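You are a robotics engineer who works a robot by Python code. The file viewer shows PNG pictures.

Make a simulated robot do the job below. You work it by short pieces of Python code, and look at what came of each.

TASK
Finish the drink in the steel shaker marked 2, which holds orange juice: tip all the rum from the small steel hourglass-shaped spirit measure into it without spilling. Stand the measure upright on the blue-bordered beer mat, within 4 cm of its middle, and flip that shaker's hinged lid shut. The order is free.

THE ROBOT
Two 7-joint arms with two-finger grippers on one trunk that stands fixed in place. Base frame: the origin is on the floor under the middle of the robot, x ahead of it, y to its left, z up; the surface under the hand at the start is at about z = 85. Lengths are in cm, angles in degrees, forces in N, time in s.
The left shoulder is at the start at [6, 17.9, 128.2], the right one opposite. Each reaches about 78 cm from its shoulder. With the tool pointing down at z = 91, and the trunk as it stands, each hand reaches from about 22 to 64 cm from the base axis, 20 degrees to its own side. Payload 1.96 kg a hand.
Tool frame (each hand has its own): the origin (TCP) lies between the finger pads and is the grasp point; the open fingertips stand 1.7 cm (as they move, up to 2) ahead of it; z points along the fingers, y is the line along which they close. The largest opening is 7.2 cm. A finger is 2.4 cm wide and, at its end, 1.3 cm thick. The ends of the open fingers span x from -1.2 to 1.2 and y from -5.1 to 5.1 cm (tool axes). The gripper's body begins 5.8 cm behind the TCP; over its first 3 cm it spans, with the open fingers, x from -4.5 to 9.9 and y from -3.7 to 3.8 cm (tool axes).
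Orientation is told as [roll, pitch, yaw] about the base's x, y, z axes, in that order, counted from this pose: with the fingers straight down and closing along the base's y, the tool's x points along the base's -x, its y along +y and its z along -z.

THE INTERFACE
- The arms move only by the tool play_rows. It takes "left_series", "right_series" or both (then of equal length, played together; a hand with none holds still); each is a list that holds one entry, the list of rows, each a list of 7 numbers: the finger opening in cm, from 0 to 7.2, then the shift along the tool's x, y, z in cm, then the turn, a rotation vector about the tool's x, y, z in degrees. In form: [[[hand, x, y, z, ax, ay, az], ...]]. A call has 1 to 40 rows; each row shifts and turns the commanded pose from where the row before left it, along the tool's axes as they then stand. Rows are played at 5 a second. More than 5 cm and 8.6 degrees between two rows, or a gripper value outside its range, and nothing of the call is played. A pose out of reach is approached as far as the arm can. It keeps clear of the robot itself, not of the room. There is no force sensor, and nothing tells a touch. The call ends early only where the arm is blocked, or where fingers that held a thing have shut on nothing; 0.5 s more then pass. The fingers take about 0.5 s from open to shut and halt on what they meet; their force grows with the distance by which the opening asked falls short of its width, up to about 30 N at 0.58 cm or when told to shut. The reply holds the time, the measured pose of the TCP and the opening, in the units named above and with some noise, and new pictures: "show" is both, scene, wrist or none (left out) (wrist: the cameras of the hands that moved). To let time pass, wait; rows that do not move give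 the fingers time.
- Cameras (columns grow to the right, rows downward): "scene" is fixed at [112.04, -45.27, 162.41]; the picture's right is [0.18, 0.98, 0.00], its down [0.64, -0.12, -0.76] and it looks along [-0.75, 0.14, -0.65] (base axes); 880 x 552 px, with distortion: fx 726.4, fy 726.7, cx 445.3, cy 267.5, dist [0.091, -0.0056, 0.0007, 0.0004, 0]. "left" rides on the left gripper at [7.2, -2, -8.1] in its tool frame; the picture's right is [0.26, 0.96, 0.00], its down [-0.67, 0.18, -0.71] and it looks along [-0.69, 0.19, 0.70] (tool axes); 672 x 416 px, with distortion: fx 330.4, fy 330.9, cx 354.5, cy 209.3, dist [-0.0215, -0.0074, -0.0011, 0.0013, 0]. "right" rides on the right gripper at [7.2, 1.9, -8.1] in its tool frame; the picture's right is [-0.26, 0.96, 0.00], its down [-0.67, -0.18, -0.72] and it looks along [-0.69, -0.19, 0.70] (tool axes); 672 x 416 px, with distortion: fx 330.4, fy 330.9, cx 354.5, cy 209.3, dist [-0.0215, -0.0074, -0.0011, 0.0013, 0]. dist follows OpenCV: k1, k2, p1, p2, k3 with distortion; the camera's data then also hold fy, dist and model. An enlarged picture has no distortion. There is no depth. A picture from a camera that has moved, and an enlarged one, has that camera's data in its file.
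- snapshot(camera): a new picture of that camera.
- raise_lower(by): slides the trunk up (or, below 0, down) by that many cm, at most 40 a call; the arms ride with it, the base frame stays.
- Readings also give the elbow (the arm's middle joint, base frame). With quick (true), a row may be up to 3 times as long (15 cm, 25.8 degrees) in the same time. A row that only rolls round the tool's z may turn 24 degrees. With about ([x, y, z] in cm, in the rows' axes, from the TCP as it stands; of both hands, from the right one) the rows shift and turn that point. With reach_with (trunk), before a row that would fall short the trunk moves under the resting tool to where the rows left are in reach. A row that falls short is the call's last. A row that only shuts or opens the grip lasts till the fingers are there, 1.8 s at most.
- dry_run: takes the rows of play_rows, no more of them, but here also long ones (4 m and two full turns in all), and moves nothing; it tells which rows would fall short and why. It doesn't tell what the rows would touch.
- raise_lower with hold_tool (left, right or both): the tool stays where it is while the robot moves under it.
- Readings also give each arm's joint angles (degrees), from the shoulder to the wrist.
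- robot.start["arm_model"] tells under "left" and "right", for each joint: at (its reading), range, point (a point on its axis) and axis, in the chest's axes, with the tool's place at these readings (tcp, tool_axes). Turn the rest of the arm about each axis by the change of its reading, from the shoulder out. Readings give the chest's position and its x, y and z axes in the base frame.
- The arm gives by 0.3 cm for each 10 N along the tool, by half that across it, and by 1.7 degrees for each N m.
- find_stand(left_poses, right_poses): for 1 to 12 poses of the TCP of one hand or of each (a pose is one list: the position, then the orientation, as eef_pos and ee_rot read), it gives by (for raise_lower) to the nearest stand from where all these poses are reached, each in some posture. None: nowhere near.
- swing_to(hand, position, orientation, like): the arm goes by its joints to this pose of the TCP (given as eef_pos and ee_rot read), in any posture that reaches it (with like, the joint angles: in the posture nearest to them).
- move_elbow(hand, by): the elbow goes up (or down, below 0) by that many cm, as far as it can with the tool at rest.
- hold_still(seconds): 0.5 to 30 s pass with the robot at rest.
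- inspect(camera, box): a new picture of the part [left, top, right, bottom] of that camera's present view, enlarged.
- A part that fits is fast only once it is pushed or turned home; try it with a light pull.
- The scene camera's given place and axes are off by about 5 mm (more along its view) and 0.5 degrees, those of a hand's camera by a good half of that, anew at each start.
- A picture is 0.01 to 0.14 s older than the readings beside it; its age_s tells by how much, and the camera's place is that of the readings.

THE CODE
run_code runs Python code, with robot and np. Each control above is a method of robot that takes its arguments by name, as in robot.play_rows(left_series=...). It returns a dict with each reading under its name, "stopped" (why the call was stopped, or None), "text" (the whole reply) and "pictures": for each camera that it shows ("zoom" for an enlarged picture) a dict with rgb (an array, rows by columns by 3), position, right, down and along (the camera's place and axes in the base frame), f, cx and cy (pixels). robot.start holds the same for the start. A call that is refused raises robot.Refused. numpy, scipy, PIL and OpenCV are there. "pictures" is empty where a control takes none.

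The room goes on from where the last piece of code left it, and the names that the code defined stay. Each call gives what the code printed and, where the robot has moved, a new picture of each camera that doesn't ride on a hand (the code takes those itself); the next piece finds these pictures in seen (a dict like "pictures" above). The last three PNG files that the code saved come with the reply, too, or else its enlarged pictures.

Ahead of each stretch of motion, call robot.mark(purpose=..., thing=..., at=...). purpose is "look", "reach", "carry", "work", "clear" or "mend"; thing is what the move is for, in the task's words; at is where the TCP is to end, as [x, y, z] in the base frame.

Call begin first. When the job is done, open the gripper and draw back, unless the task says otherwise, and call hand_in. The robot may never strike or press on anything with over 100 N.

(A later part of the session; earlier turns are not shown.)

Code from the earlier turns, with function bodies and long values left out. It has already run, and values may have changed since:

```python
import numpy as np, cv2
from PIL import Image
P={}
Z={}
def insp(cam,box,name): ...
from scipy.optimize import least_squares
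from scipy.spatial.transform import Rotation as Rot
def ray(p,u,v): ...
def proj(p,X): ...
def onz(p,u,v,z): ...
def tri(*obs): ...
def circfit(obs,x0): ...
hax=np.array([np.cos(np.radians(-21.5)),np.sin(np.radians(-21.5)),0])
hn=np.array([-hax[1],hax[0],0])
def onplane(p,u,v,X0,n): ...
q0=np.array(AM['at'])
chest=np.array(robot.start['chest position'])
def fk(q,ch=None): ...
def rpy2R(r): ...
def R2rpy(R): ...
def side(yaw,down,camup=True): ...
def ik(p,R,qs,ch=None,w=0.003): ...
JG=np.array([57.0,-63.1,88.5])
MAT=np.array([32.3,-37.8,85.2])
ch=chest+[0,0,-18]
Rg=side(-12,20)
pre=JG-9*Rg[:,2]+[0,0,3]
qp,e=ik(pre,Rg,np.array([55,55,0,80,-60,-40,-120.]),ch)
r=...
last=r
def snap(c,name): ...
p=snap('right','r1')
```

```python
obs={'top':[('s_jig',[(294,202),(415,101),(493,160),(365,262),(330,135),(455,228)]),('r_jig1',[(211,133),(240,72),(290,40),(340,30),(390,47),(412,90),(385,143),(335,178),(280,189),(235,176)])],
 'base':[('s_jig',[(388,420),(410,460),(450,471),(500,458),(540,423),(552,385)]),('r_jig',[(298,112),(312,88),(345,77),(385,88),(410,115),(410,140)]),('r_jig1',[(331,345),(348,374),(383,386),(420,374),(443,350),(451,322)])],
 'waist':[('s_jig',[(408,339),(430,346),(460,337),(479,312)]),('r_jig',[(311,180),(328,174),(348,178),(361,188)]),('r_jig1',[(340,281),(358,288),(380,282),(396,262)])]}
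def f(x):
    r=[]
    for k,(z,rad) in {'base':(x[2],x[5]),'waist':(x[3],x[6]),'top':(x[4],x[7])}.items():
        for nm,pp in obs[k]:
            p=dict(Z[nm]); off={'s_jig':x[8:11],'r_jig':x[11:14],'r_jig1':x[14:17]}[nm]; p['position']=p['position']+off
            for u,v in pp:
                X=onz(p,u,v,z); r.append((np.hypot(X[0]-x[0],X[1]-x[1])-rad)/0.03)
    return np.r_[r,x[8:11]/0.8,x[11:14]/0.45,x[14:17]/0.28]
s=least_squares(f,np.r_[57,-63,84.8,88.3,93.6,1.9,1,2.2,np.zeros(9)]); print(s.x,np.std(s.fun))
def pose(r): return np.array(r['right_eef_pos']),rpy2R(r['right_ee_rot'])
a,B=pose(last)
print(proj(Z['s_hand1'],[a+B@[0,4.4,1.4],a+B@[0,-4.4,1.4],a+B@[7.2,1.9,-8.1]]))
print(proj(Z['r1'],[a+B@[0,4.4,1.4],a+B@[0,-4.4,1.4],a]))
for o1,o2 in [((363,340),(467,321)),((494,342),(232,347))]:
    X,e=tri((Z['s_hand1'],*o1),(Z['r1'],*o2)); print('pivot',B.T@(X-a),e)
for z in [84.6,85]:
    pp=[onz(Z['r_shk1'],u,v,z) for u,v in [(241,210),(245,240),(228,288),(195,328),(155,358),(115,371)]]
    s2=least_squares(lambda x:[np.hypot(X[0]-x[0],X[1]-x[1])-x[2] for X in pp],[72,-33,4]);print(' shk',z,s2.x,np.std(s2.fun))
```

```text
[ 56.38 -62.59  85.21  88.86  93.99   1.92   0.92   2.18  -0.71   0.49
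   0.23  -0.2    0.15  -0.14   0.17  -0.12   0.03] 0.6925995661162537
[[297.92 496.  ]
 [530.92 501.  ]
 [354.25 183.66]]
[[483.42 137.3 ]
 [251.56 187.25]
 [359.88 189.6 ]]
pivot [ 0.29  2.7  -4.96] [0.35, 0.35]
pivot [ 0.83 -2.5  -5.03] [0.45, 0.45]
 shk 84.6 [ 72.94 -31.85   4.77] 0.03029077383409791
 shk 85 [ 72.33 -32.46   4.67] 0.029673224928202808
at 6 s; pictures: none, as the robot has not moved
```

```python
from scipy.spatial.transform import Slerp
cmd=[pre.copy(),Rg.copy()]
def mkrows(poses,start=None):
    p,R=cmd if start is None else start; rows=[]
    for g,p2,R2 in poses:
        rows.append([float(g)]+[float(v) for v in R.T@(p2-p)]+[float(v) for v in np.degrees(Rot.from_matrix(R.T@R2).as_rotvec())]); p,R=p2,R2
    return rows
def play(poses,show='none'):
    global last
    rows=mkrows(poses)
    r=robot.play_rows(right_series=[rows],show=show); last=r
    cmd[0],cmd[1]=poses[-1][1].copy(),poses[-1][2].copy()
    a,B=pose(r)
    print('t',r['time_s'],'stopped',r['stopped'],'pos',a,'err',a-cmd[0],'rot err',np.degrees(Rot.from_matrix(B@cmd[1].T).as_rotvec()),'open',r['right_opening'],'q',r['right_joint angles'],'chest',r.get('chest position'))
    if r['stopped']: print(r['text'])
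    return r
def dry(poses):
    r=robot.dry_run(right_series=[mkrows(poses)]); print(r['text']); return r
def ease(n): 
    t=np.arange(1,n+1)/n; return t*t*(3-2*t)
def line(g,p0,R0_,p1,R1,n):
    sl=Slerp([0,1],Rot.from_matrix([R0_,R1]))
    return [(g,p0+(p1-p0)*s,sl(min(s,1)).as_matrix()) for s in ease(n)]
JW=np.array([56.35,-62.55,88.8])
G=np.array([56.55,-62.6,88.85])
robot.mark(purpose='reach',thing='small steel hourglass-shaped spirit measure',at=[float(v) for v in G])
r=play(line(7.2,cmd[0],cmd[1],G,Rg,8))
p=snap('right','r2')
insp('scene',[150,370,300,510],'s_hand2')
insp('right',[180,30,540,300],'r_jig2')
```

```text
t 7.9 stopped None pos [ 56.62 -62.6   88.89] err [0.07 0.   0.04] rot err [ 0.17 -0.04  0.07] open 7.19 q [50.0, 75.1, -2.0, 56.6, -67.1, -40.4, -131.8] chest [0.25, -0.16, 110.07]
s_hand2 (548, 880, 3) {'position': array([112.04, -45.27, 162.41]), 'right': array([0.18, 0.98, 0.  ]), 'down': array([ 0.64, -0.12, -0.76]), 'along': array([-0.75,  0.14, -0.65]), 'f': 2879.5, 'cx': 1300.1, 'cy': -399.5, 'age_s': 0.077}
r_jig2 (416, 672, 3) {'position': array([ 51.09, -63.42,  98.37]), 'right': array([-0.29, -0.93, -0.25]), 'down': array([-0.84,  0.37, -0.39]), 'along': array([ 0.45,  0.1 , -0.89]), 'f': 502.9, 'cx': 328.1, 'cy': 276.4, 'age_s': 0.042}
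at 8 s; pictures: scene, r2.png, s_hand2.png, r_jig2.png
```

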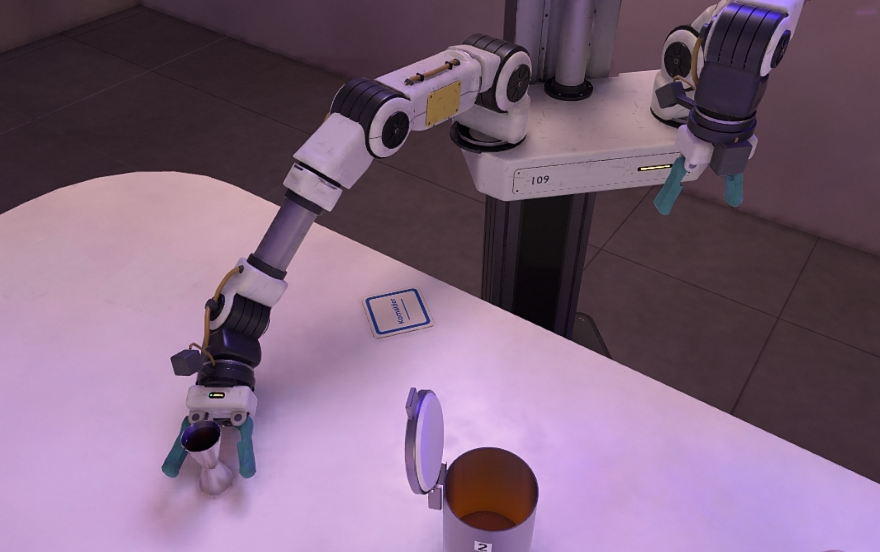

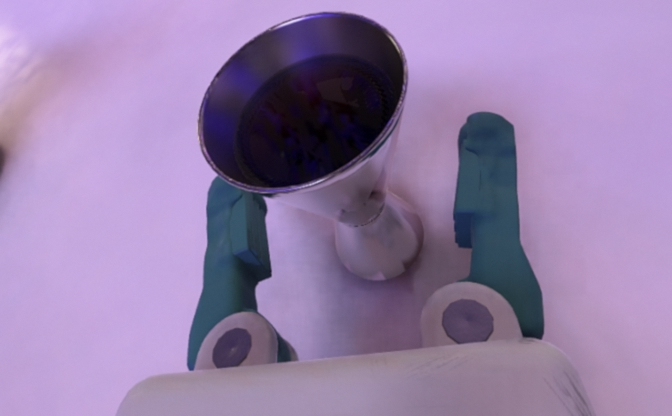

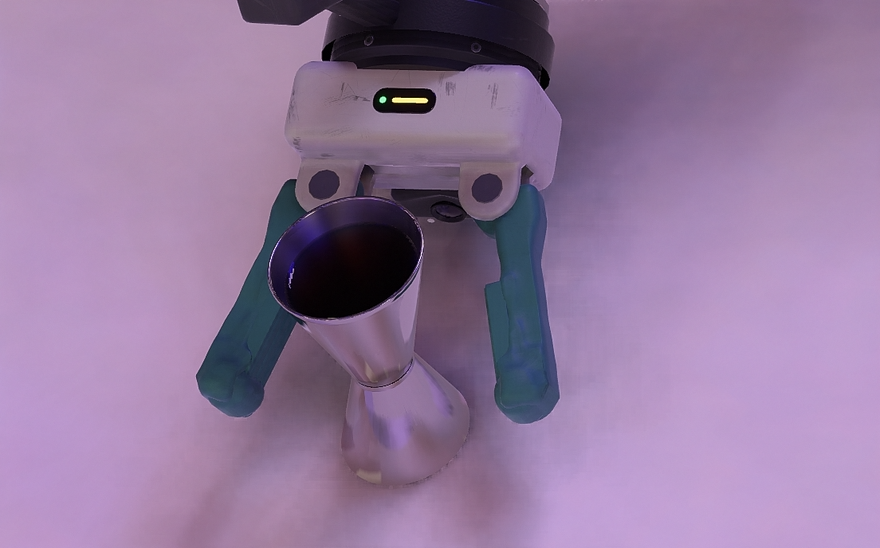

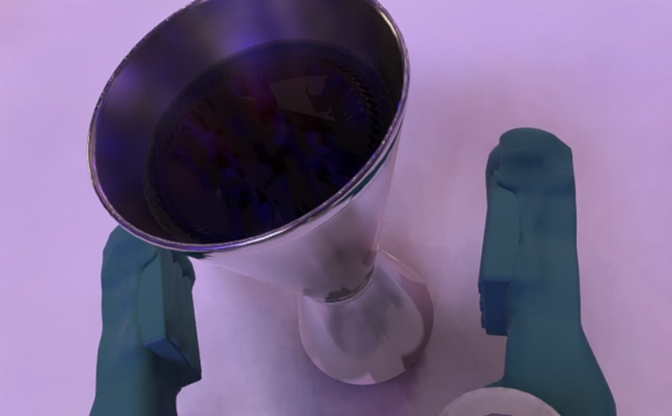

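```python
obs2={'top':[('r2',[(198,125),(222,67),(270,28),(330,12),(385,30),(408,75),(390,130),(340,172),(275,193),(222,177)]),obs['top'][1]],
'base':[('r_jig2',[(298,322),(312,362),(360,385),(405,370),(430,335),(434,305)]),obs['base'][2]],
'waist':[('r_jig2',[(310,298),(330,303),(355,294),(372,275)]),obs['waist'][2]]}
def f(x):
    r=[]
    for k,(z,rad) in {'base':(x[2],x[5]),'waist':(x[3],x[6]),'top':(x[4],x[7])}.items():
        for nm,pp in obs2[k]:
            p=dict(Z[nm]); off={'r2':np.zeros(3),'r_jig2':np.zeros(3),'r_jig1':x[8:11]}[nm]; p['position']=p['position']+off
            for u,v in pp:
                X=onz(p,u,v,z); r.append((np.hypot(X[0]-x[0],X[1]-x[1])-rad)/0.03)
    return np.r_[r,x[8:11]/0.1]
s=least_squares(f,np.r_[56.4,-62.6,85,88.8,93.9,1.9,1,2.2,np.zeros(3)]); print(s.x,np.std(s.fun))
a,B=pose(last); print(B.T@(np.array([s.x[0],s.x[1],s.x[3]])-a))
```

```text
[ 56.31 -62.56  84.99  88.61  93.82   1.96   0.92   2.2   -0.03  -0.08
  -0.05] 0.6021452347021841
[-0.37  0.02 -0.2 ]
at 8 s; pictures: none, as the robot has not moved
```

```python
G2=G+[0,0,-0.2]
robot.mark(purpose='reach',thing='small steel hourglass-shaped spirit measure',at=[float(v) for v in G2])
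r=play([(5.5,G+[0,0,-0.1],Rg),(4.2,G2,Rg),(3.3,G2,Rg),(2.7,G2,Rg),(2.2,G2,Rg),(1.3,G2,Rg)])
p=snap('right','r3')
insp('scene',[150,370,300,510],'s_hand3')
```

```text
t 10.7 stopped None pos [ 56.37 -62.62  88.65] err [-0.18 -0.02  0.  ] rot err [-0.15  0.13  0.03] open 1.55 q [49.9, 75.3, -2.1, 56.6, -66.9, -40.3, -132.2] chest [0.24, -0.15, 110.07]
s_hand3 (548, 880, 3) {'position': array([112.04, -45.27, 162.41]), 'right': array([0.18, 0.98, 0.  ]), 'down': array([ 0.64, -0.12, -0.76]), 'along': array([-0.75,  0.14, -0.65]), 'f': 2879.5, 'cx': 1300.1, 'cy': -399.5, 'age_s': 0.118}
at 11 s; pictures: scene, r3.png, s_hand3.png
```

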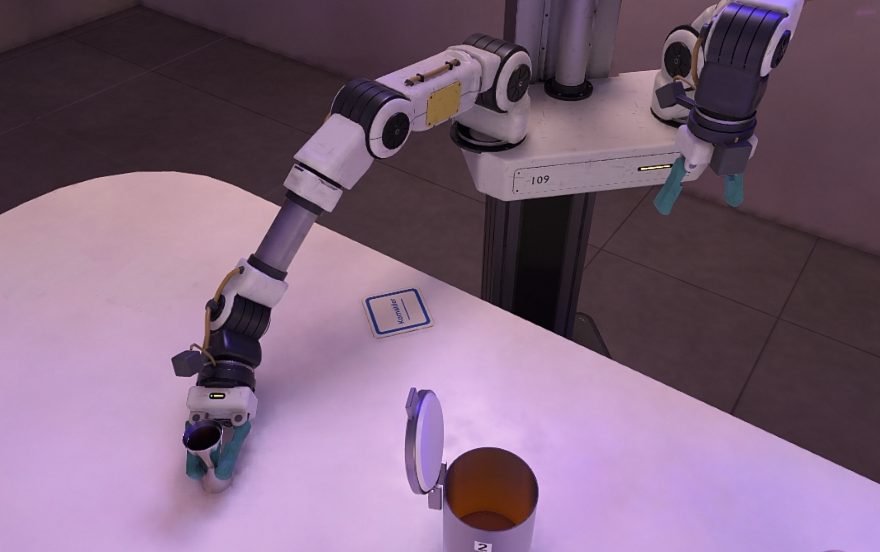

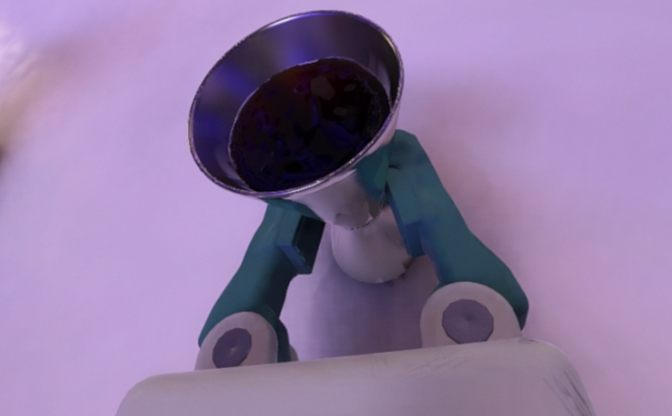

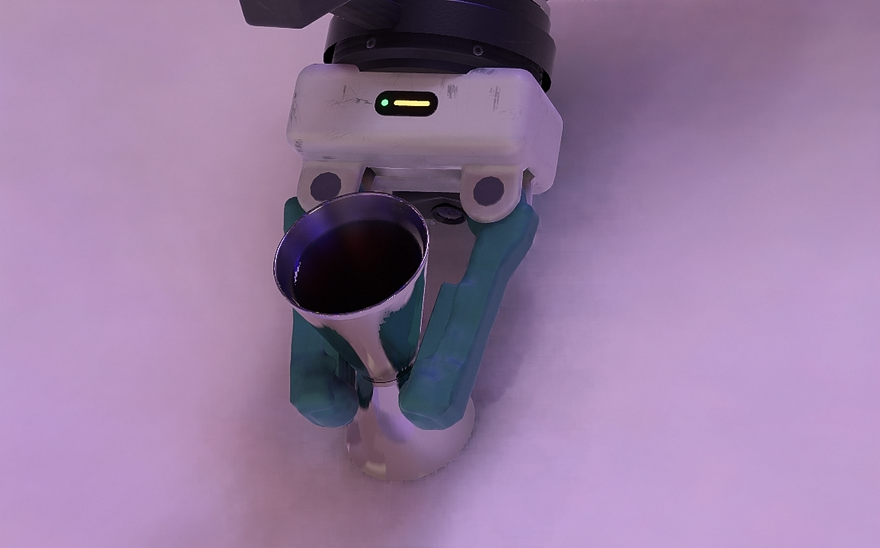

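```python
a,B=pose(last)
for nm,pp,z in [('top',[(188,128),(212,68),(262,26),(325,10),(380,28),(404,75),(385,130),(335,174),(268,198),(212,181)],93.82),('base',[(331,240),(340,267),(372,283),(400,276),(414,258)],85.0)]:
    X=[onz(Z['r3'],u,v,z) for u,v in pp]
    s2=least_squares(lambda x:[np.hypot(Y[0]-x[0],Y[1]-x[1])-x[2] for Y in X],[56,-62.5,2]);print(nm,s2.x,np.std(s2.fun))
print(Z['r3']['position'],Z['r2']['position'])
SOFF=np.array([-0.71,0.49,0.15])
def sc(p): q=dict(p); q['position']=p['position']+SOFF; return q
print(circfit([(sc(Z['s_shk']),[(341,355),(638,355),(487,226),(492,487),(385,447),(599,447),(385,262),(590,262)]),(Z['l_shk'],[(190,228),(245,183),(412,315),(360,351),(350,221),(250,307)])],[65,-30,97,4.5]))
SC=np.array([72.1,-32.9,98.9]); H=np.array([70.1,-38.0,99.6])
# jigger in the tool frame
ja=Rg.T@np.array([0,0,1.]); jw=Rg.T@(np.array([56.05,-62.45,88.62])-G2); print(ja,jw)
def box(x,y,z,n=5): return np.array(np.meshgrid(np.linspace(*x,n),np.linspace(*y,n),np.linspace(*z,n))).reshape(3,-1).T
def cyl(r,z0,z1,n=6): return np.array([[r*np.cos(t),r*np.sin(t),z] for t in np.linspace(0,2*np.pi,24) for z in np.linspace(z0,z1,n)])
fing=np.array([[x,sg*(y+0.27*(-z)),z] for sg in(1,-1) for x in(-1.2,0,1.2) for y in(0.8,2.3) for z in np.linspace(-6,2,12)])
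sph=np.random.RandomState(0).randn(200,3); sph/=np.linalg.norm(sph,axis=1)[:,None]
e1=np.cross(ja,[0,1,0]);e2=np.array([0,1.,0])
jig=np.array([jw+ja*h+(0.92+(h/5.2*1.28 if h>0 else -h/3.6*1.04))*(np.cos(t)*e1+np.sin(t)*e2) for h in np.linspace(-3.6,5.2,12) for t in np.linspace(0,2*np.pi,20)])
parts={'fing':fing,'body':box((-2.2,2.2),(-3.8,3.8),(-9,-5.8)),'blk':box((-4.5,-2),(-1.8,1.8),(-10,-5.8)),'fl':cyl(3.9,-9,-13),'wr':cyl(5.5,-13,-24),'cam':np.array([8.2,2.2,-9.1])+2.3*sph,'jig':jig}
def dcyl(X,c,ax,r,hh):
    d=X-c; h=d@ax; rr=np.linalg.norm(d-np.outer(h,ax),axis=1)-r; h=np.abs(h)-hh
    return np.hypot(np.maximum(rr,0),np.maximum(h,0))+np.minimum(np.maximum(rr,h),0)
def lidframe(th):
    t=np.radians(th); return hn*np.cos(t)+np.array([0,0,np.sin(t)]),-hn*np.sin(t)+np.array([0,0,np.cos(t)])
def clear(p,R,th=100,names=None):
    u,n=lidframe(th); out={}
    for k,v in parts.items():
        if names and k not in names: continue
        X=p+v@R.T
        out[k]=(dcyl(X,np.array([SC[0],SC[1],(85+SC[2])/2]),np.array([0,0,1.]),4.7,(SC[2]-85)/2).min(),min(dcyl(X,H+5.3*u-0.1*n,n,4.8,0.8).min(),dcyl(X,H+10.3*u,n,1.8,0.6).min()))
    return out
def cmin(c): 
    k=min(c,key=lambda k:c[k][0]);k2=min(c,key=lambda k:c[k][1]); return (k,round(float(c[k][0]),1),k2,round(float(c[k2][1]),1))
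def pourR(yaw,phi,down=20): return side(yaw,down)@Rot.from_euler('z',phi,degrees=True).as_matrix()
def lipoff(R):
    ax=R@ja; d=np.array([0,0,-1.]); d=d-ax*(ax@d)
    if np.linalg.norm(d)<1e-3: d=R[:,1]
    return R@jw+5.2*ax+2.2*d/np.linalg.norm(d)
for yaw in [5,-5,-12]:
  print('yaw',yaw)
  for phi in [0,15,25,35,45,60,75,90,105,120,130]:
    R=pourR(yaw,phi); L=SC+1.8*hn
    for h in np.arange(1,13,0.1):
        p=L+[0,0,h]-lipoff(R); c=clear(p,R)
        if min(v[0] for v in c.values())>1.2: break
    print(phi,'tilt',round(np.degrees(np.arccos((R@ja)[2]-1e-9))),'h',round(h,1),p,cmin(c))
```

```text
top [ 56.13 -62.41   2.19] 0.021674038645337724
base [ 56.11 -62.37   1.92] 0.025809757377622332
[ 51.07 -63.35  98.21] [ 51.09 -63.42  98.37]
(array([ 72.15, -33.01,  99.13,   4.62]), np.float64(0.12183355781817616))
[ 0.94  0.   -0.34] [-0.21 -0.04 -0.48]
yaw 5
0 tilt 0 h 10.0 [ 73.09 -29.03 103.73] ('jig', 1.2, 'body', 2.7)
15 tilt 14 h 9.7 [ 73.14 -27.88 104.11] ('jig', 1.2, 'body', 4.1)
25 tilt 23 h 9.0 [ 73.23 -27.22 104.  ] ('jig', 1.3, 'cam', 3.8)
35 tilt 33 h 6.6 [ 73.36 -26.67 102.29] ('fing', 1.3, 'cam', 2.0)
45 tilt 42 h 5.5 [ 73.54 -26.24 101.97] ('fing', 1.2, 'cam', 1.0)
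60 tilt 56 h 3.8 [ 73.84 -25.87 101.52] ('fing', 1.2, 'cam', -0.1)
75 tilt 70 h 2.8 [ 74.18 -25.84 101.82] ('fing', 1.3, 'cam', -0.7)
90 tilt 83 h 1.7 [ 74.51 -26.13 101.97] ('fing', 1.2, 'cam', -0.8)
105 tilt 96 h 1.2 [ 74.8  -26.72 102.61] ('jig', 1.2, 'cam', -0.4)
120 tilt 109 h 1.3 [ 74.99 -27.56 103.67] ('cam', 1.2, 'cam', 0.3)
130 tilt 117 h 1.5 [ 75.06 -28.2  104.39] ('cam', 1.3, 'cam', 1.0)
yaw -5
0 tilt 0 h 10.0 [ 73.47 -29.12 103.73] ('jig', 1.2, 'body', 3.8)
15 tilt 14 h 9.7 [ 73.71 -27.99 104.11] ('jig', 1.2, 'body', 5.2)
25 tilt 23 h 8.9 [ 73.92 -27.36 103.9 ] ('jig', 1.2, 'cam', 4.6)
35 tilt 33 h 6.6 [ 74.15 -26.84 102.29] ('fing', 1.3, 'cam', 2.8)
45 tilt 42 h 5.4 [ 74.39 -26.46 101.87] ('fing', 1.2, 'cam', 1.8)
60 tilt 56 h 3.7 [ 74.76 -26.14 101.42] ('fing', 1.2, 'cam', 0.8)
75 tilt 70 h 2.7 [ 75.1  -26.16 101.72] ('fing', 1.2, 'cam', 0.2)
90 tilt 83 h 1.6 [ 75.37 -26.51 101.87] ('fing', 1.2, 'cam', 0.1)
105 tilt 96 h 1.2 [ 75.55 -27.14 102.61] ('jig', 1.2, 'cam', 0.7)
120 tilt 109 h 1.2 [ 75.6  -28.   103.57] ('jig', 1.2, 'cam', 1.6)
130 tilt 117 h 1.2 [ 75.55 -28.65 104.09] ('jig', 1.2, 'cam', 2.3)
yaw -12
0 tilt 0 h 10.0 [ 73.72 -29.22 103.73] ('jig', 1.2, 'body', 4.6)
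15 tilt 14 h 9.7 [ 74.1  -28.13 104.11] ('jig', 1.2, 'fing', 5.9)
25 tilt 23 h 8.9 [ 74.38 -27.53 103.9 ] ('jig', 1.3, 'cam', 5.2)
35 tilt 33 h 6.6 [ 74.67 -27.04 102.29] ('fing', 1.3, 'cam', 3.5)
45 tilt 42 h 5.3 [ 74.96 -26.69 101.77] ('fing', 1.2, 'cam', 2.5)
60 tilt 56 h 3.7 [ 75.36 -26.42 101.42] ('fing', 1.3, 'cam', 1.6)
75 tilt 70 h 2.7 [ 75.69 -26.49 101.72] ('fing', 1.2, 'cam', 1.0)
90 tilt 83 h 1.6 [ 75.93 -26.86 101.87] ('fing', 1.2, 'cam', 1.0)
105 tilt 96 h 1.2 [ 76.02 -27.52 102.61] ('jig', 1.2, 'cam', 1.7)
120 tilt 109 h 1.2 [ 75.97 -28.37 103.57] ('jig', 1.2, 'cam', 2.5)
130 tilt 117 h 1.2 [ 75.84 -29.   104.09] ('jig', 1.2, 'cam', 3.2)
at 11 s; pictures: none, as the robot has not moved
```

```python
SC=np.array([72.1,-32.95,99.0])
def bez(Ps,s):
    Ps=[np.array(p,float) for p in Ps]
    while len(Ps)>1: Ps=[a*(1-s)+b*s for a,b in zip(Ps[:-1],Ps[1:])]
    return Ps[0]
def bezpath(Ps,fr):
    ss=np.linspace(0,1,400); X=np.array([bez(Ps,s) for s in ss]); L=np.r_[0,np.cumsum(np.linalg.norm(np.diff(X,axis=0),axis=1))]
    return [bez(Ps,np.interp(f*L[-1],L,ss)) for f in fr],L[-1]
from scipy.interpolate import PchipInterpolator as Pc
hphi=Pc([0,15,25,35,45,60,75,90,105,130],[10.3,9.8,9.0,7.2,5.7,4.0,2.9,2.1,1.8,1.8])
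yphi=Pc([0,30,60,90,130],[-5,-14,-22,-24,-24])
def pourpose(phi):
    R=pourR(float(yphi(phi)),phi); L=SC+1.9*hn-0.6*hax
    return L+[0,0,float(hphi(phi))]-lipoff(R),R
for phi in [0,15,25,35,45,60,75,90,105,120,130]:
    p,R=pourpose(phi); print(phi,p,cmin(clear(p,R)))
p0,Rp0=pourpose(0)
GR=1.3
def carry(n):
    fr=ease(n); X,L=bezpath([G2,G2+[0,0,12],[53,-27,104.5],p0],fr)
    return [(GR,x,side(-12+7*f+8*np.sin(np.pi*f),20)) for x,f in zip(X,fr)],L
C,L=carry(24); print(L)
for g,p,R in C: print(p,cmin(clear(p,R)))
pl=carry(12)[0]+[(GR,*pourpose(ph)) for ph in [15,30,45,60,75,90,110,128]]
pl+=[(GR,np.array([70,-25,105.]),pourR(-10,70)),(GR,np.array([58,-27,104.]),pourR(10,20)),(GR,np.array([45,-33,100.]),pourR(35,0)),(GR,MAT+[0,0,8],pourR(60,0)),(GR,MAT+[0,0,3.8],pourR(60,0))]
r=dry(pl); print(r.keys())
```

```text
0 [ 72.94 -28.86 104.13] ('jig', 1.5, 'body', 4.1)
15 [ 73.45 -27.82 104.31] ('jig', 1.3, 'fing', 5.8)
25 [ 73.9  -27.28 104.1 ] ('jig', 1.4, 'cam', 5.6)
35 [ 74.4  -26.91 102.99] ('fing', 1.8, 'cam', 4.5)
45 [ 74.95 -26.71 102.27] ('fing', 1.6, 'cam', 3.6)
60 [ 75.63 -26.69 101.82] ('fing', 1.5, 'cam', 2.9)
75 [ 76.05 -26.9  102.02] ('fing', 1.4, 'cam', 2.7)
90 [ 76.24 -27.35 102.47] ('fing', 1.6, 'cam', 3.1)
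105 [ 76.2  -28.01 103.31] ('jig', 1.8, 'cam', 3.6)
120 [ 75.97 -28.84 104.27] ('jig', 1.8, 'cam', 4.4)
130 [ 75.71 -29.43 104.79] ('jig', 1.8, 'jig', 4.7)
48.248644567856665
[ 56.55 -62.6   88.89] ('fing', 26.5, 'jig', 25.7)
[ 56.54 -62.53  89.6 ] ('fing', 26.4, 'jig', 25.5)
[ 56.52 -62.25  90.68] ('fing', 26.1, 'jig', 25.0)
[ 56.47 -61.59  92.03] ('fing', 25.6, 'jig', 24.2)
[ 56.4  -60.47  93.48] ('fing', 24.6, 'jig', 22.9)
[ 56.34 -58.9   94.91] ('fing', 23.2, 'jig', 21.3)
[ 56.31 -56.94  96.26] ('fing', 21.4, 'jig', 19.3)
[ 56.33 -54.67  97.5 ] ('fing', 19.5, 'jig', 17.1)
[ 56.43 -52.16  98.63] ('fing', 17.3, 'jig', 14.8)
[ 56.64 -49.47  99.65] ('fing', 15.1, 'jig', 12.4)
[ 56.99 -46.67 100.55] ('fing', 13.0, 'fing', 9.8)
[ 57.51 -43.82 101.36] ('fing', 11.0, 'fing', 7.3)
[ 58.23 -40.98 102.06] ('fing', 9.1, 'fing', 5.1)
[ 59.18 -38.24 102.66] ('fing', 7.5, 'fing', 3.8)
[ 60.41 -35.68 103.15] ('jig', 5.9, 'fing', 2.5)
[ 61.92 -33.41 103.54] ('jig', 4.2, 'fing', 1.8)
[ 63.7  -31.55 103.83] ('jig', 2.7, 'fing', 2.7)
[ 65.64 -30.2  104.01] ('jig', 1.6, 'fing', 3.6)
[ 67.6  -29.37 104.11] ('jig', 1.5, 'fing', 4.1)
[ 69.38 -28.95 104.15] ('jig', 1.5, 'fing', 4.2)
[ 70.87 -28.8  104.15] ('jig', 1.5, 'fing', 4.1)
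[ 72.   -28.8  104.14] ('jig', 1.5, 'fing', 4.0)
[ 72.7  -28.84 104.13] ('jig', 1.5, 'body', 4.1)
[ 72.94 -28.86 104.13] ('jig', 1.5, 'body', 4.1)
every row is in reach
dict_keys(['stopped', 'text', 'every row is in reach', 'pictures'])
at 11 s; pictures: scene
```

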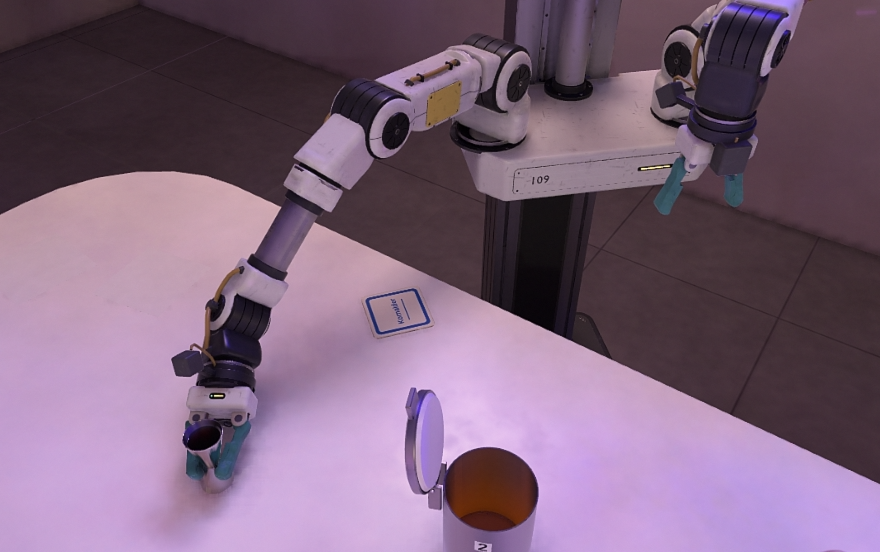

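```python
ch=np.array([0.24,-0.15,110.07])
def track(poses,q,every=1):
    q=np.array(q,float)
    for i,(g,p,R) in enumerate(poses):
        q,e=ik(p,R,q,ch)
        if i%every==0 or i==len(poses)-1: print(i,p,q.round(0),round(e,2),cmin(clear(p,R)))
    return q
yphi=Pc([0,30,60,90,130],[2,-10,-19,-21,-21])
hphi=Pc([0,15,25,35,45,60,75,90,105,130],[10.8,10.0,9.0,7.2,5.7,4.0,2.9,2.1,1.8,1.8])
p0,Rp0=pourpose(0)
def carry(n):
    fr=ease(n); X,L=bezpath([G2,G2+[0,0,12],[49,-24,105.5],p0],fr)
    return [(GR,x,side(-12+14*f+4*np.sin(np.pi*f),20)) for x,f in zip(X,fr)],L
C,L=carry(26)
q=track(C,last['right_joint angles'],2)
q=track([(GR,*pourpose(ph)) for ph in range(5,131,5)],q,2)
```

```text
0 [ 56.55 -62.6   88.87] [  50.   76.   -2.   55.  -68.  -40. -131.] 0.0 ('fing', 26.5, 'jig', 25.7)
2 [ 56.49 -62.29  90.49] [  50.   73.   -3.   58.  -69.  -41. -130.] 0.0 ('fing', 26.2, 'jig', 25.1)
4 [ 56.24 -60.74  93.06] [  49.   66.   -2.   66.  -69.  -42. -131.] 0.0 ('fing', 24.9, 'jig', 23.3)
6 [ 55.84 -57.6   95.73] [  48.   58.   -2.   77.  -68.  -43. -135.] 0.0 ('fing', 22.3, 'jig', 20.2)
8 [ 55.49 -53.25  98.1 ] [  46.   49.   -0.   88.  -65.  -43. -139.] 0.0 ('fing', 18.8, 'jig', 16.3)
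10 [ 55.43 -48.11 100.14] [  44.   41.    1.   99.  -62.  -43. -143.] 0.0 ('fing', 15.1, 'fing', 12.0)
12 [ 55.91 -42.58 101.84] [  40.   34.    3.  107.  -56.  -41. -148.] 0.0 ('fing', 11.7, 'fing', 7.8)
14 [ 57.27 -37.11 103.18] [  34.   30.    5.  111.  -49.  -38. -152.] 0.0 ('fing', 9.2, 'fing', 5.6)
16 [ 59.9  -32.36 104.13] [  28.   29.    7.  110.  -40.  -33. -156.] 0.0 ('jig', 6.3, 'fing', 4.0)
18 [ 63.8  -29.38 104.62] [  23.   33.    7.  103.  -35.  -28. -159.] 0.0 ('jig', 3.5, 'fing', 4.9)
20 [ 67.8  -28.41 104.73] [  21.   39.    8.   92.  -35.  -23. -157.] 0.0 ('jig', 2.1, 'fing', 4.7)
22 [ 70.84 -28.49 104.69] [  21.   45.   11.   83.  -39.  -18. -155.] 0.0 ('jig', 2.1, 'fing', 3.8)
24 [ 72.47 -28.75 104.64] [  22.   48.   13.   77.  -43.  -16. -153.] 0.0 ('jig', 2.0, 'body', 3.4)
25 [ 72.68 -28.79 104.63] [  22.   49.   14.   76.  -43.  -15. -152.] 0.0 ('jig', 2.0, 'body', 3.4)
0 [ 72.81 -28.41 104.64] [  18.   48.   10.   76.  -34.  -15. -152.] 0.0 ('jig', 1.9, 'fing', 4.2)
2 [ 73.16 -27.72 104.51] [  11.   48.    2.   76.  -18.  -15. -151.] 0.0 ('jig', 1.5, 'fing', 5.4)
4 [ 73.61 -27.17 104.1 ] [   5.   49.   -5.   75.   -3.  -14. -148.] 0.0 ('jig', 1.5, 'cam', 5.2)
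6 [ 74.13 -26.77 102.99] [  -1.   52.  -11.   73.   11.  -14. -145.] 0.0 ('fing', 1.9, 'cam', 4.1)
8 [ 74.7  -26.56 102.27] [  -6.   55.  -17.   70.   25.  -13. -142.] 0.0 ('fing', 1.7, 'cam', 3.2)
10 [ 75.21 -26.51 101.89] [ -10.   58.  -23.   67.   39.  -11. -140.] 0.0 ('fing', 1.5, 'cam', 2.8)
12 [ 75.57 -26.54 101.84] [ -11.   60.  -25.   65.   48.  -10. -136.] 0.0 ('fing', 1.4, 'cam', 2.5)
14 [ 75.83 -26.7  102.02] [ -11.   61.  -26.   63.   57.  -10. -134.] 0.0 ('fing', 1.4, 'cam', 2.3)
16 [ 76.   -26.98 102.27] [ -10.   61.  -25.   62.   62.  -10. -130.] 0.0 ('fing', 1.5, 'cam', 2.5)
18 [ 76.07 -27.34 102.73] [  -8.   60.  -22.   62.   65.  -11. -125.] 0.0 ('fing', 1.8, 'cam', 2.8)
20 [ 76.04 -27.81 103.31] [  -6.   59.  -18.   62.   66.  -11. -119.] 0.0 ('jig', 1.8, 'cam', 3.2)
22 [ 75.94 -28.35 103.98] [  -4.   57.  -15.   62.   66.  -12. -113.] 0.0 ('jig', 1.8, 'cam', 3.7)
24 [ 75.75 -28.95 104.54] [  -1.   56.  -11.   63.   65.  -13. -106.] 0.0 ('jig', 1.8, 'cam', 4.3)
25 [ 75.63 -29.25 104.79] [   0.   55.   -9.   63.   65.  -13. -102.] 0.0 ('jig', 1.8, 'cam', 4.6)
at 11 s; pictures: none, as the robot has not moved
```

```python
robot.mark(purpose='carry',thing='spirit measure with the rum',at=[float(v) for v in p0])
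r=play(C)
p=snap('right','r4')
insp('scene',[380,330,640,552],'s_4')
p=snap('left','l4')
```

```text
t 16.7 stopped None pos [ 72.53 -28.71 104.52] err [-0.15  0.08 -0.11] rot err [ 0.17  0.   -0.23] open 1.55 q [17.7, 47.3, 6.8, 77.1, -44.5, -17.5, -146.6] chest [0.3, 0.01, 110.07]
s_4 (548, 880, 3) {'position': array([112.04, -45.27, 162.41]), 'right': array([0.18, 0.98, 0.  ]), 'down': array([ 0.64, -0.12, -0.76]), 'along': array([-0.75,  0.14, -0.65]), 'f': 1825.6, 'cx': 279.0, 'cy': -155.9, 'age_s': 0.086}
at 17 s; pictures: scene, r4.png, s_4.png, l4.png
```

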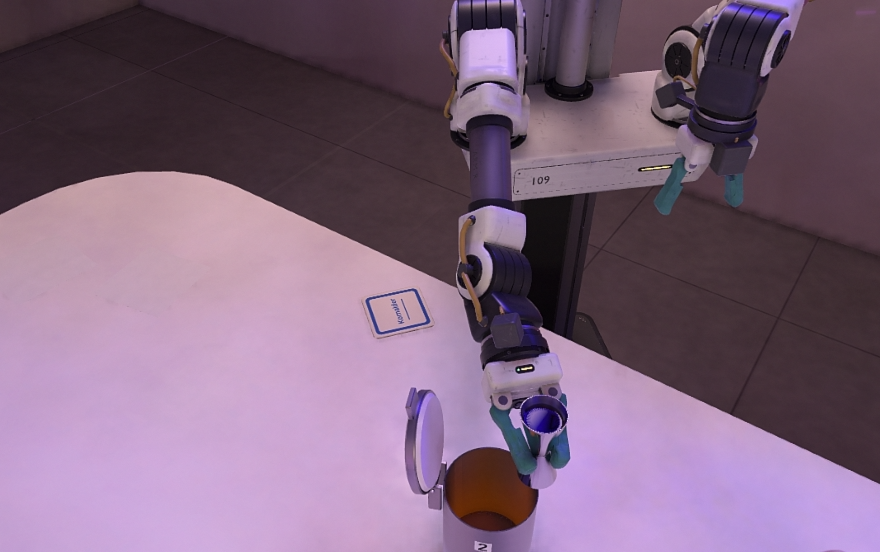

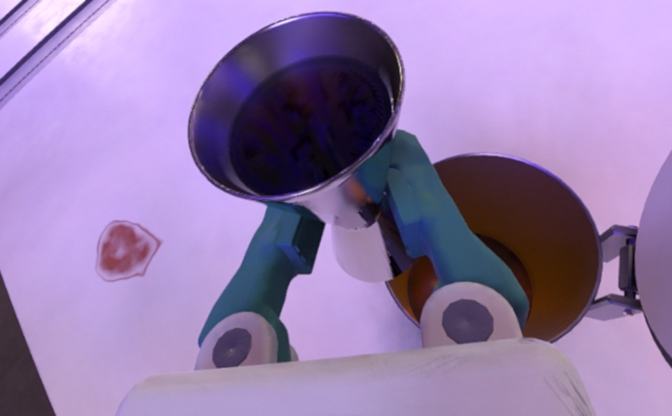

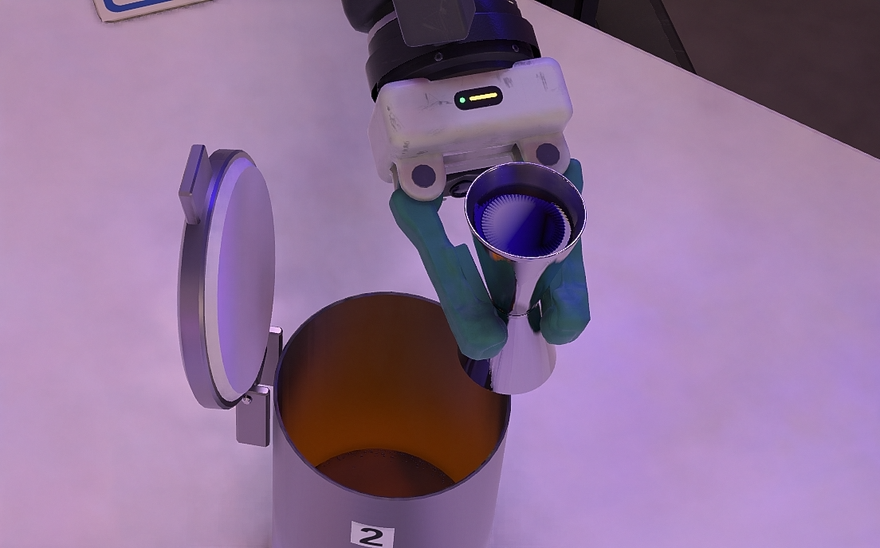

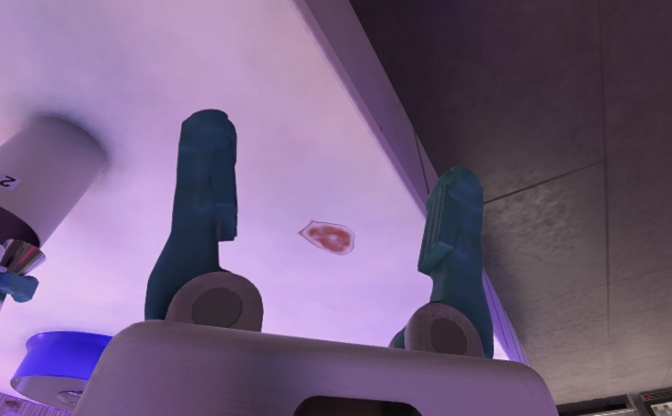

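```python
rp=[(440,163),(480,153),(530,163),(570,189),(597,232),(601,275),(588,311),(560,338),(415,323),(388,287)]
print(circfit([(sc(Z['s_shk']),[(341,355),(638,355),(487,226),(492,487),(385,447),(599,447),(385,262),(590,262)]),(Z['r4'],rp)],[72,-33,99,4.5]))
for z in [98.6,99,99.4]:
    X=[onz(Z['r4'],u,v,z) for u,v in rp]
    s2=least_squares(lambda x:[np.hypot(Y[0]-x[0],Y[1]-x[1])-x[2] for Y in X],[72,-33,4]);print(z,s2.x,np.std(s2.fun))
print('far pin',tri((sc(Z['s_shk']),306,361),(Z['r4'],632,227)))
print('near pin',tri((Z['l_shk'],161,188),(Z['r_shk'],285,288),(Z['r4'],629,312)))
a,B=pose(last)
print('mouth pred',proj(sc(Z['s_4']),a+B@(jw+5.2*ja)),'seen (526,210)')
insp('right',[540,130,672,400],'r_h4')
print(onz(Z['r4'],125,250,85),onz(P['left'],333,170,85))
```

```text
(array([ 72.04, -33.05,  98.98,   4.69]), np.float64(0.1236100173756495))
98.6 [ 72.08 -33.26   4.78] 0.02519494431958601
99 [ 71.96 -33.19   4.66] 0.024546008213479693
99.4 [ 71.84 -33.13   4.53] 0.023897072107372103
far pin (array([ 71.68, -38.78,  99.52]), [0.13, 0.13])
near pin (array([ 68.49, -37.64,  99.78]), [0.09, 0.19, 0.11])
mouth pred [[516.63 203.34]] seen (526,210)
r_h4 (416, 672, 3) {'position': array([ 67.53, -30.88, 114.13]), 'right': array([-0.06, -0.97, -0.25]), 'down': array([-0.91,  0.16, -0.39]), 'along': array([ 0.42,  0.2 , -0.89]), 'f': 490.5, 'cx': 103.3, 'cy': 120.1, 'age_s': 0.017}
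[80.79  3.78 85.  ] [81.48  2.96 85.  ]
at 17 s; pictures: r_h4.png
```

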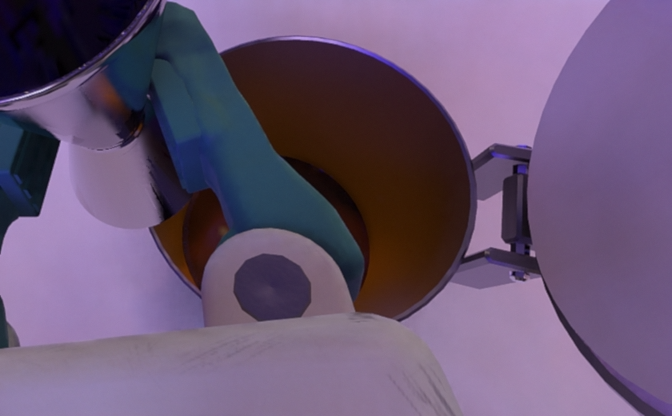

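```python
SC=np.array([72.0,-33.2,99.0]); H=np.array([70.1,-38.2,99.65]); hax=np.array([np.cos(np.radians(-20.5)),np.sin(np.radians(-20.5)),0]); hn=np.array([-hax[1],hax[0],0])
steps=[1.5,3.5,5,5.5,5,4.5,3.5]+[2.8]*20+[3.5,4.5,5.5,6,6,6,5,3.5,1.5]
phis=np.cumsum(steps); print(phis[-1],len(phis))
PP=[(GR,*pourpose(ph)) for ph in phis]
print(min(cmin(clear(p,R))[1] for g,p,R in PP),min(cmin(clear(p,R))[3] for g,p,R in PP))
d=dry(PP)
if 'every row is in reach' in d['text']:
    robot.mark(purpose='work',thing='tip the rum from the spirit measure into shaker 2',at=[float(v) for v in PP[-1][1]])
    r=play(PP,show='wrist'); Image.fromarray(r['pictures']['right']['rgb']).save('r5a.png')
    last=robot.hold_still(seconds=1.5)
    p=snap('right','r5')
    insp('scene',[380,330,640,552],'s_5')
```

```text
125.99999999999996 36
1.4 2.4
every row is in reach
t 25.0 stopped None pos [ 75.51 -29.15 104.77] err [-0.08  0.1   0.18] rot err [-0.03  0.   -0.06] open 1.55 q [-2.6, 54.8, -14.1, 64.5, 61.6, -11.6, -98.8] chest [0.26, -0.09, 110.23]
s_5 (548, 880, 3) {'position': array([112.04, -45.27, 162.41]), 'right': array([0.18, 0.98, 0.  ]), 'down': array([ 0.64, -0.12, -0.76]), 'along': array([-0.75,  0.14, -0.65]), 'f': 1825.6, 'cx': 279.0, 'cy': -155.9, 'age_s': 0.108}
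at 26 s; pictures: scene, r5a.png, r5.png, s_5.png
```

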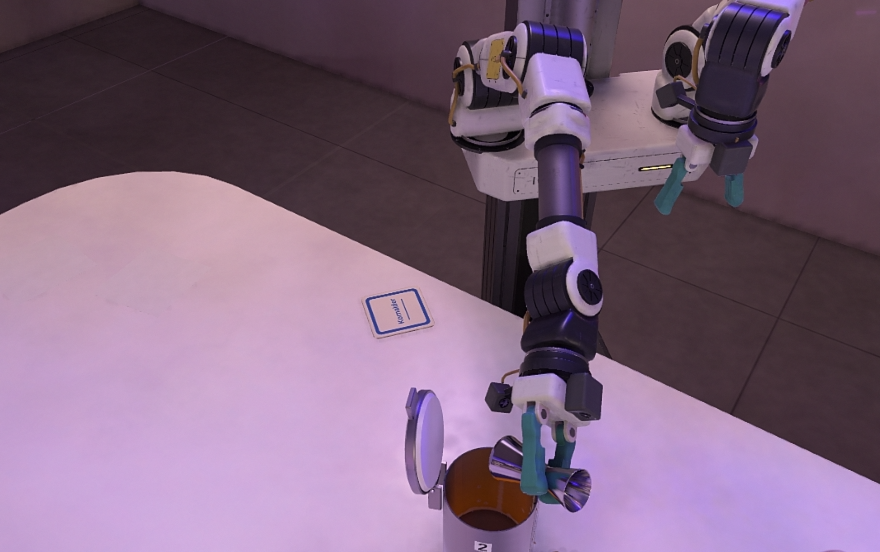

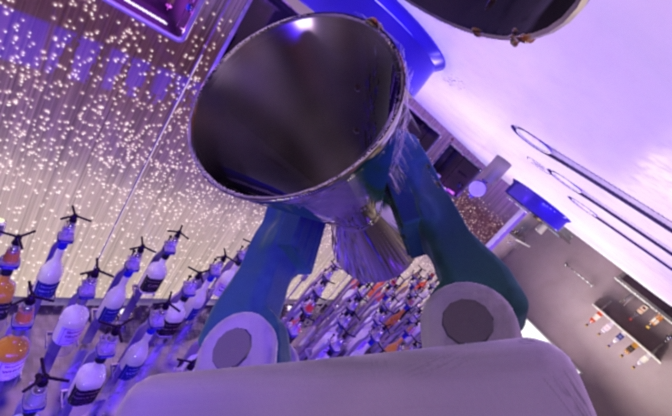

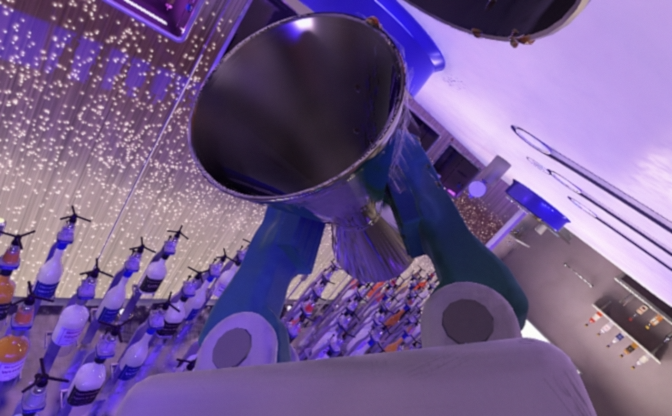

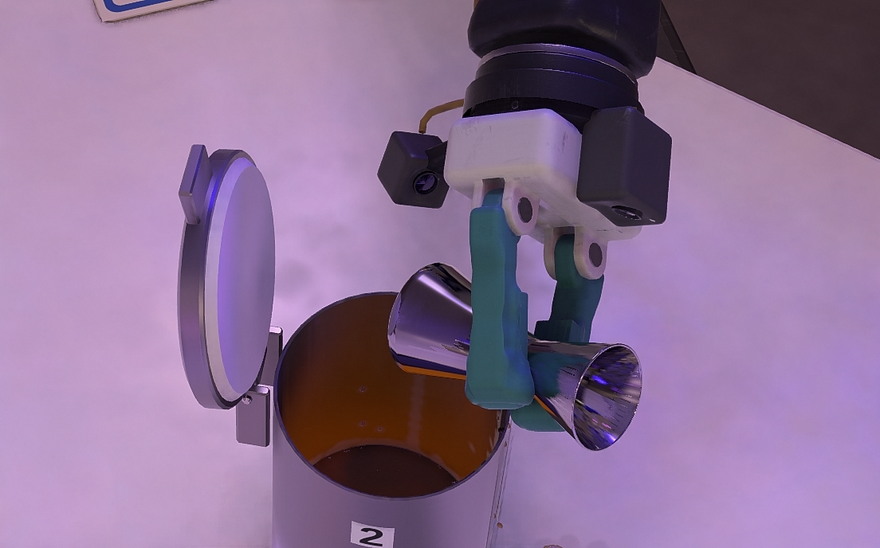

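```python
insp('scene',[490,480,600,552],'s_5b')
insp('left',[0,90,180,300],'l_5')
insp('right',[330,0,620,180],'r_5b')
```

```text
s_5b (548, 880, 3) {'position': array([112.04, -45.27, 162.41]), 'right': array([0.18, 0.98, 0.  ]), 'down': array([ 0.64, -0.12, -0.76]), 'along': array([-0.75,  0.14, -0.65]), 'f': 5651.4, 'cx': -325.8, 'cy': -1632.5, 'age_s': 0.108}
l_5 (416, 672, 3) {'position': array([ 39.02,  -3.99, 120.05]), 'right': array([-0.26,  0.96,  0.  ]), 'down': array([0.68, 0.18, 0.71]), 'along': array([ 0.69,  0.19, -0.7 ]), 'f': 624.9, 'cx': 724.3, 'cy': 235.3, 'age_s': 0.044}
r_5b (416, 672, 3) {'position': array([ 64.99, -30.01, 101.99]), 'right': array([ 0.08,  0.8 , -0.59]), 'down': array([-0.3 ,  0.58,  0.76]), 'along': array([0.95, 0.11, 0.29]), 'f': 740.6, 'cx': 57.8, 'cy': 481.5, 'age_s': 0.039}
at 26 s; pictures: s_5b.png, l_5.png, r_5b.png
```

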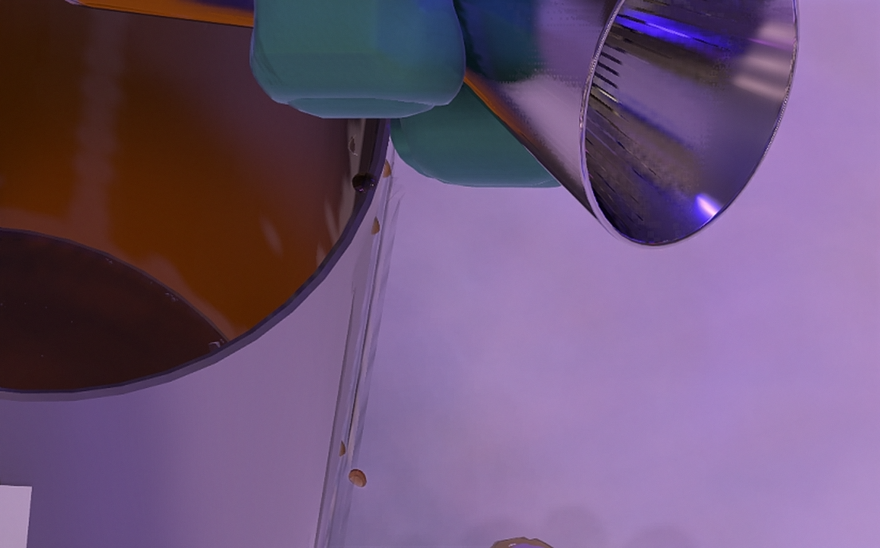

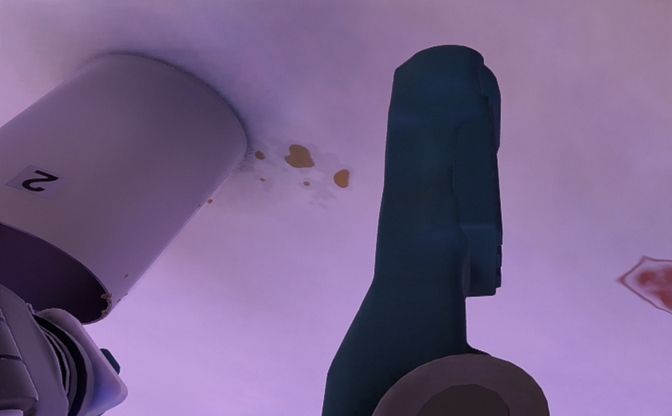

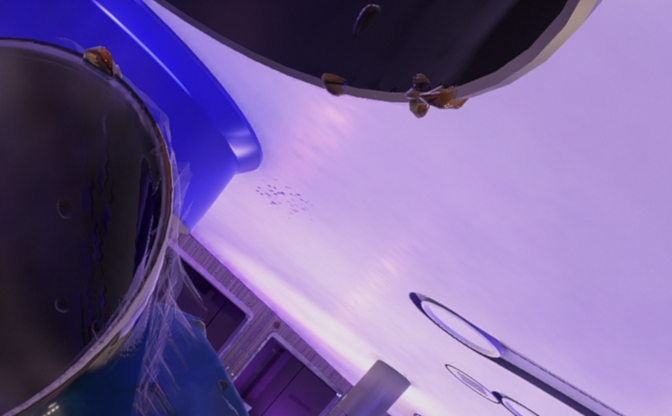

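```python
for a_,b_ in [((285,157),(315,160)),((298,144),(301,168)),((333,178),(350,178))]:
    A_=onz(Z['l_5'],*a_,85);B_=onz(Z['l_5'],*b_,85); print(A_,np.linalg.norm(A_-B_))
c=[onz(sc(Z['s_mat']),u,v,85.3) for u,v in [(156,161),(571,77),(695,364),(256,462)]]; MAT=np.mean(c,0); print(MAT)
YM=55
Rm=side(YM,20); Pm=np.array([MAT[0],MAT[1],0])-(Rm@jw)*[1,1,0]+[0,0,G2[2]+0.3]; print(Pm)
def tomat(n):
    fr=ease(n); X,L=bezpath([cmd[0],cmd[0]+[-5,5,3],[Pm[0]+1,-30,108],Pm+[0,0,2.5]],fr)
    t=np.arange(1,n+1)/n
    ph=Pc([0,0.04,0.3,0.6,0.75,1],[126,123,72,14,0,0])(t); yw=Pc([0,0.1,0.5,0.85,1],[-21,-18,18,52,YM])(t)
    return [(GR,x,pourR(y,p_)) for x,y,p_ in zip(X,yw,ph)]
TM=tomat(28)
q=track(TM,last['right_joint angles'],2); print(fk(q,ch)[2])
rows=np.array(mkrows(TM)); print(np.linalg.norm(rows[:,1:4],axis=1).max(),np.linalg.norm(rows[:,4:],axis=1).max())
d=dry(TM+[(GR,Pm,Rm),(7,Pm-6*Rm[:,2]+[0,0,3],Rm)])
```

```text
[ 74.04 -26.72  85.  ] 2.0189583591719886
[ 72.54 -25.6   85.  ] 2.307911587825916
[ 75.25 -23.77  85.  ] 1.2433866880550315
[ 31.53 -37.33  85.3 ]
[ 31.86 -36.93  88.95]
0 [ 75.46 -29.13 104.67] [ -2.  55. -13.  64.  58. -11. -99.] 0.0 ('jig', 2.0, 'cam', 4.1)
2 [ 74.27 -28.43 105.13] [   1.   51.   -8.   70.   44.  -13. -100.] 0.0 ('jig', 3.1, 'cam', 3.6)
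4 [ 71.7  -27.75 105.67] [   7.   44.    0.   81.   23.  -16. -102.] 0.0 ('fing', 4.2, 'cam', 4.0)
6 [ 68.   -27.4  106.07] [  16.   37.    8.   94.    1.  -20. -103.] 0.0 ('fing', 4.9, 'jig', 4.1)
8 [ 63.47 -27.42 106.21] [  25.   30.   14.  106.  -23.  -24. -102.] 0.0 ('fing', 6.4, 'jig', 4.8)
10 [ 58.38 -27.79 106.03] [  32.   23.   14.  116.  -44.  -32. -103.] 0.0 ('fing', 9.5, 'jig', 7.9)
12 [ 53.01 -28.49 105.47] [  37.   19.   11.  124.  -61.  -43. -111.] 0.0 ('fing', 13.5, 'fing', 12.1)
14 [ 47.64 -29.48 104.45] [  42.   16.    6.  130.  -74.  -54. -123.] 0.0 ('fing', 17.9, 'fing', 16.4)
16 [ 42.57 -30.74 102.9 ] [  47.   18.    2.  132.  -88.  -65. -135.] 0.0 ('fing', 22.3, 'fing', 20.8)
18 [ 38.18 -32.19 100.77] [  52.   23.   -2.  130. -101.  -74. -148.] 0.0 ('fing', 26.3, 'fing', 24.9)
20 [ 34.85 -33.75  98.12] [  55.   31.   -5.  125. -111.  -80. -157.] 0.0 ('fing', 29.6, 'fing', 28.3)
22 [ 32.87 -35.19  95.31] [  57.   38.   -6.  119. -117.  -83. -160.] 0.0 ('fing', 31.6, 'jig', 30.7)
24 [ 32.06 -36.28  92.96] [  58.   44.   -7.  114. -119.  -84. -163.] 0.0 ('fing', 32.5, 'jig', 31.8)
26 [ 31.87 -36.85  91.63] [  59.   48.   -7.  111. -121.  -85. -163.] 0.0 ('fing', 32.8, 'jig', 32.2)
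27 [ 31.86 -36.93  91.45] [  59.   48.   -7.  111. -121.  -85. -163.] 0.0 ('fing', 32.8, 'jig', 32.3)
[[  6.05 -17.89 100.14]
 [  6.03 -17.88 110.14]
 [  9.16 -23.02 115.55]
 [ 17.31 -37.19 125.64]
 [ 19.77 -43.66 117.61]
 [ 21.72 -51.4   97.87]
 [ 25.5  -46.01  95.48]]
2.779440362767721 9.695699416194454
every row is in reach
at 26 s; pictures: scene
```

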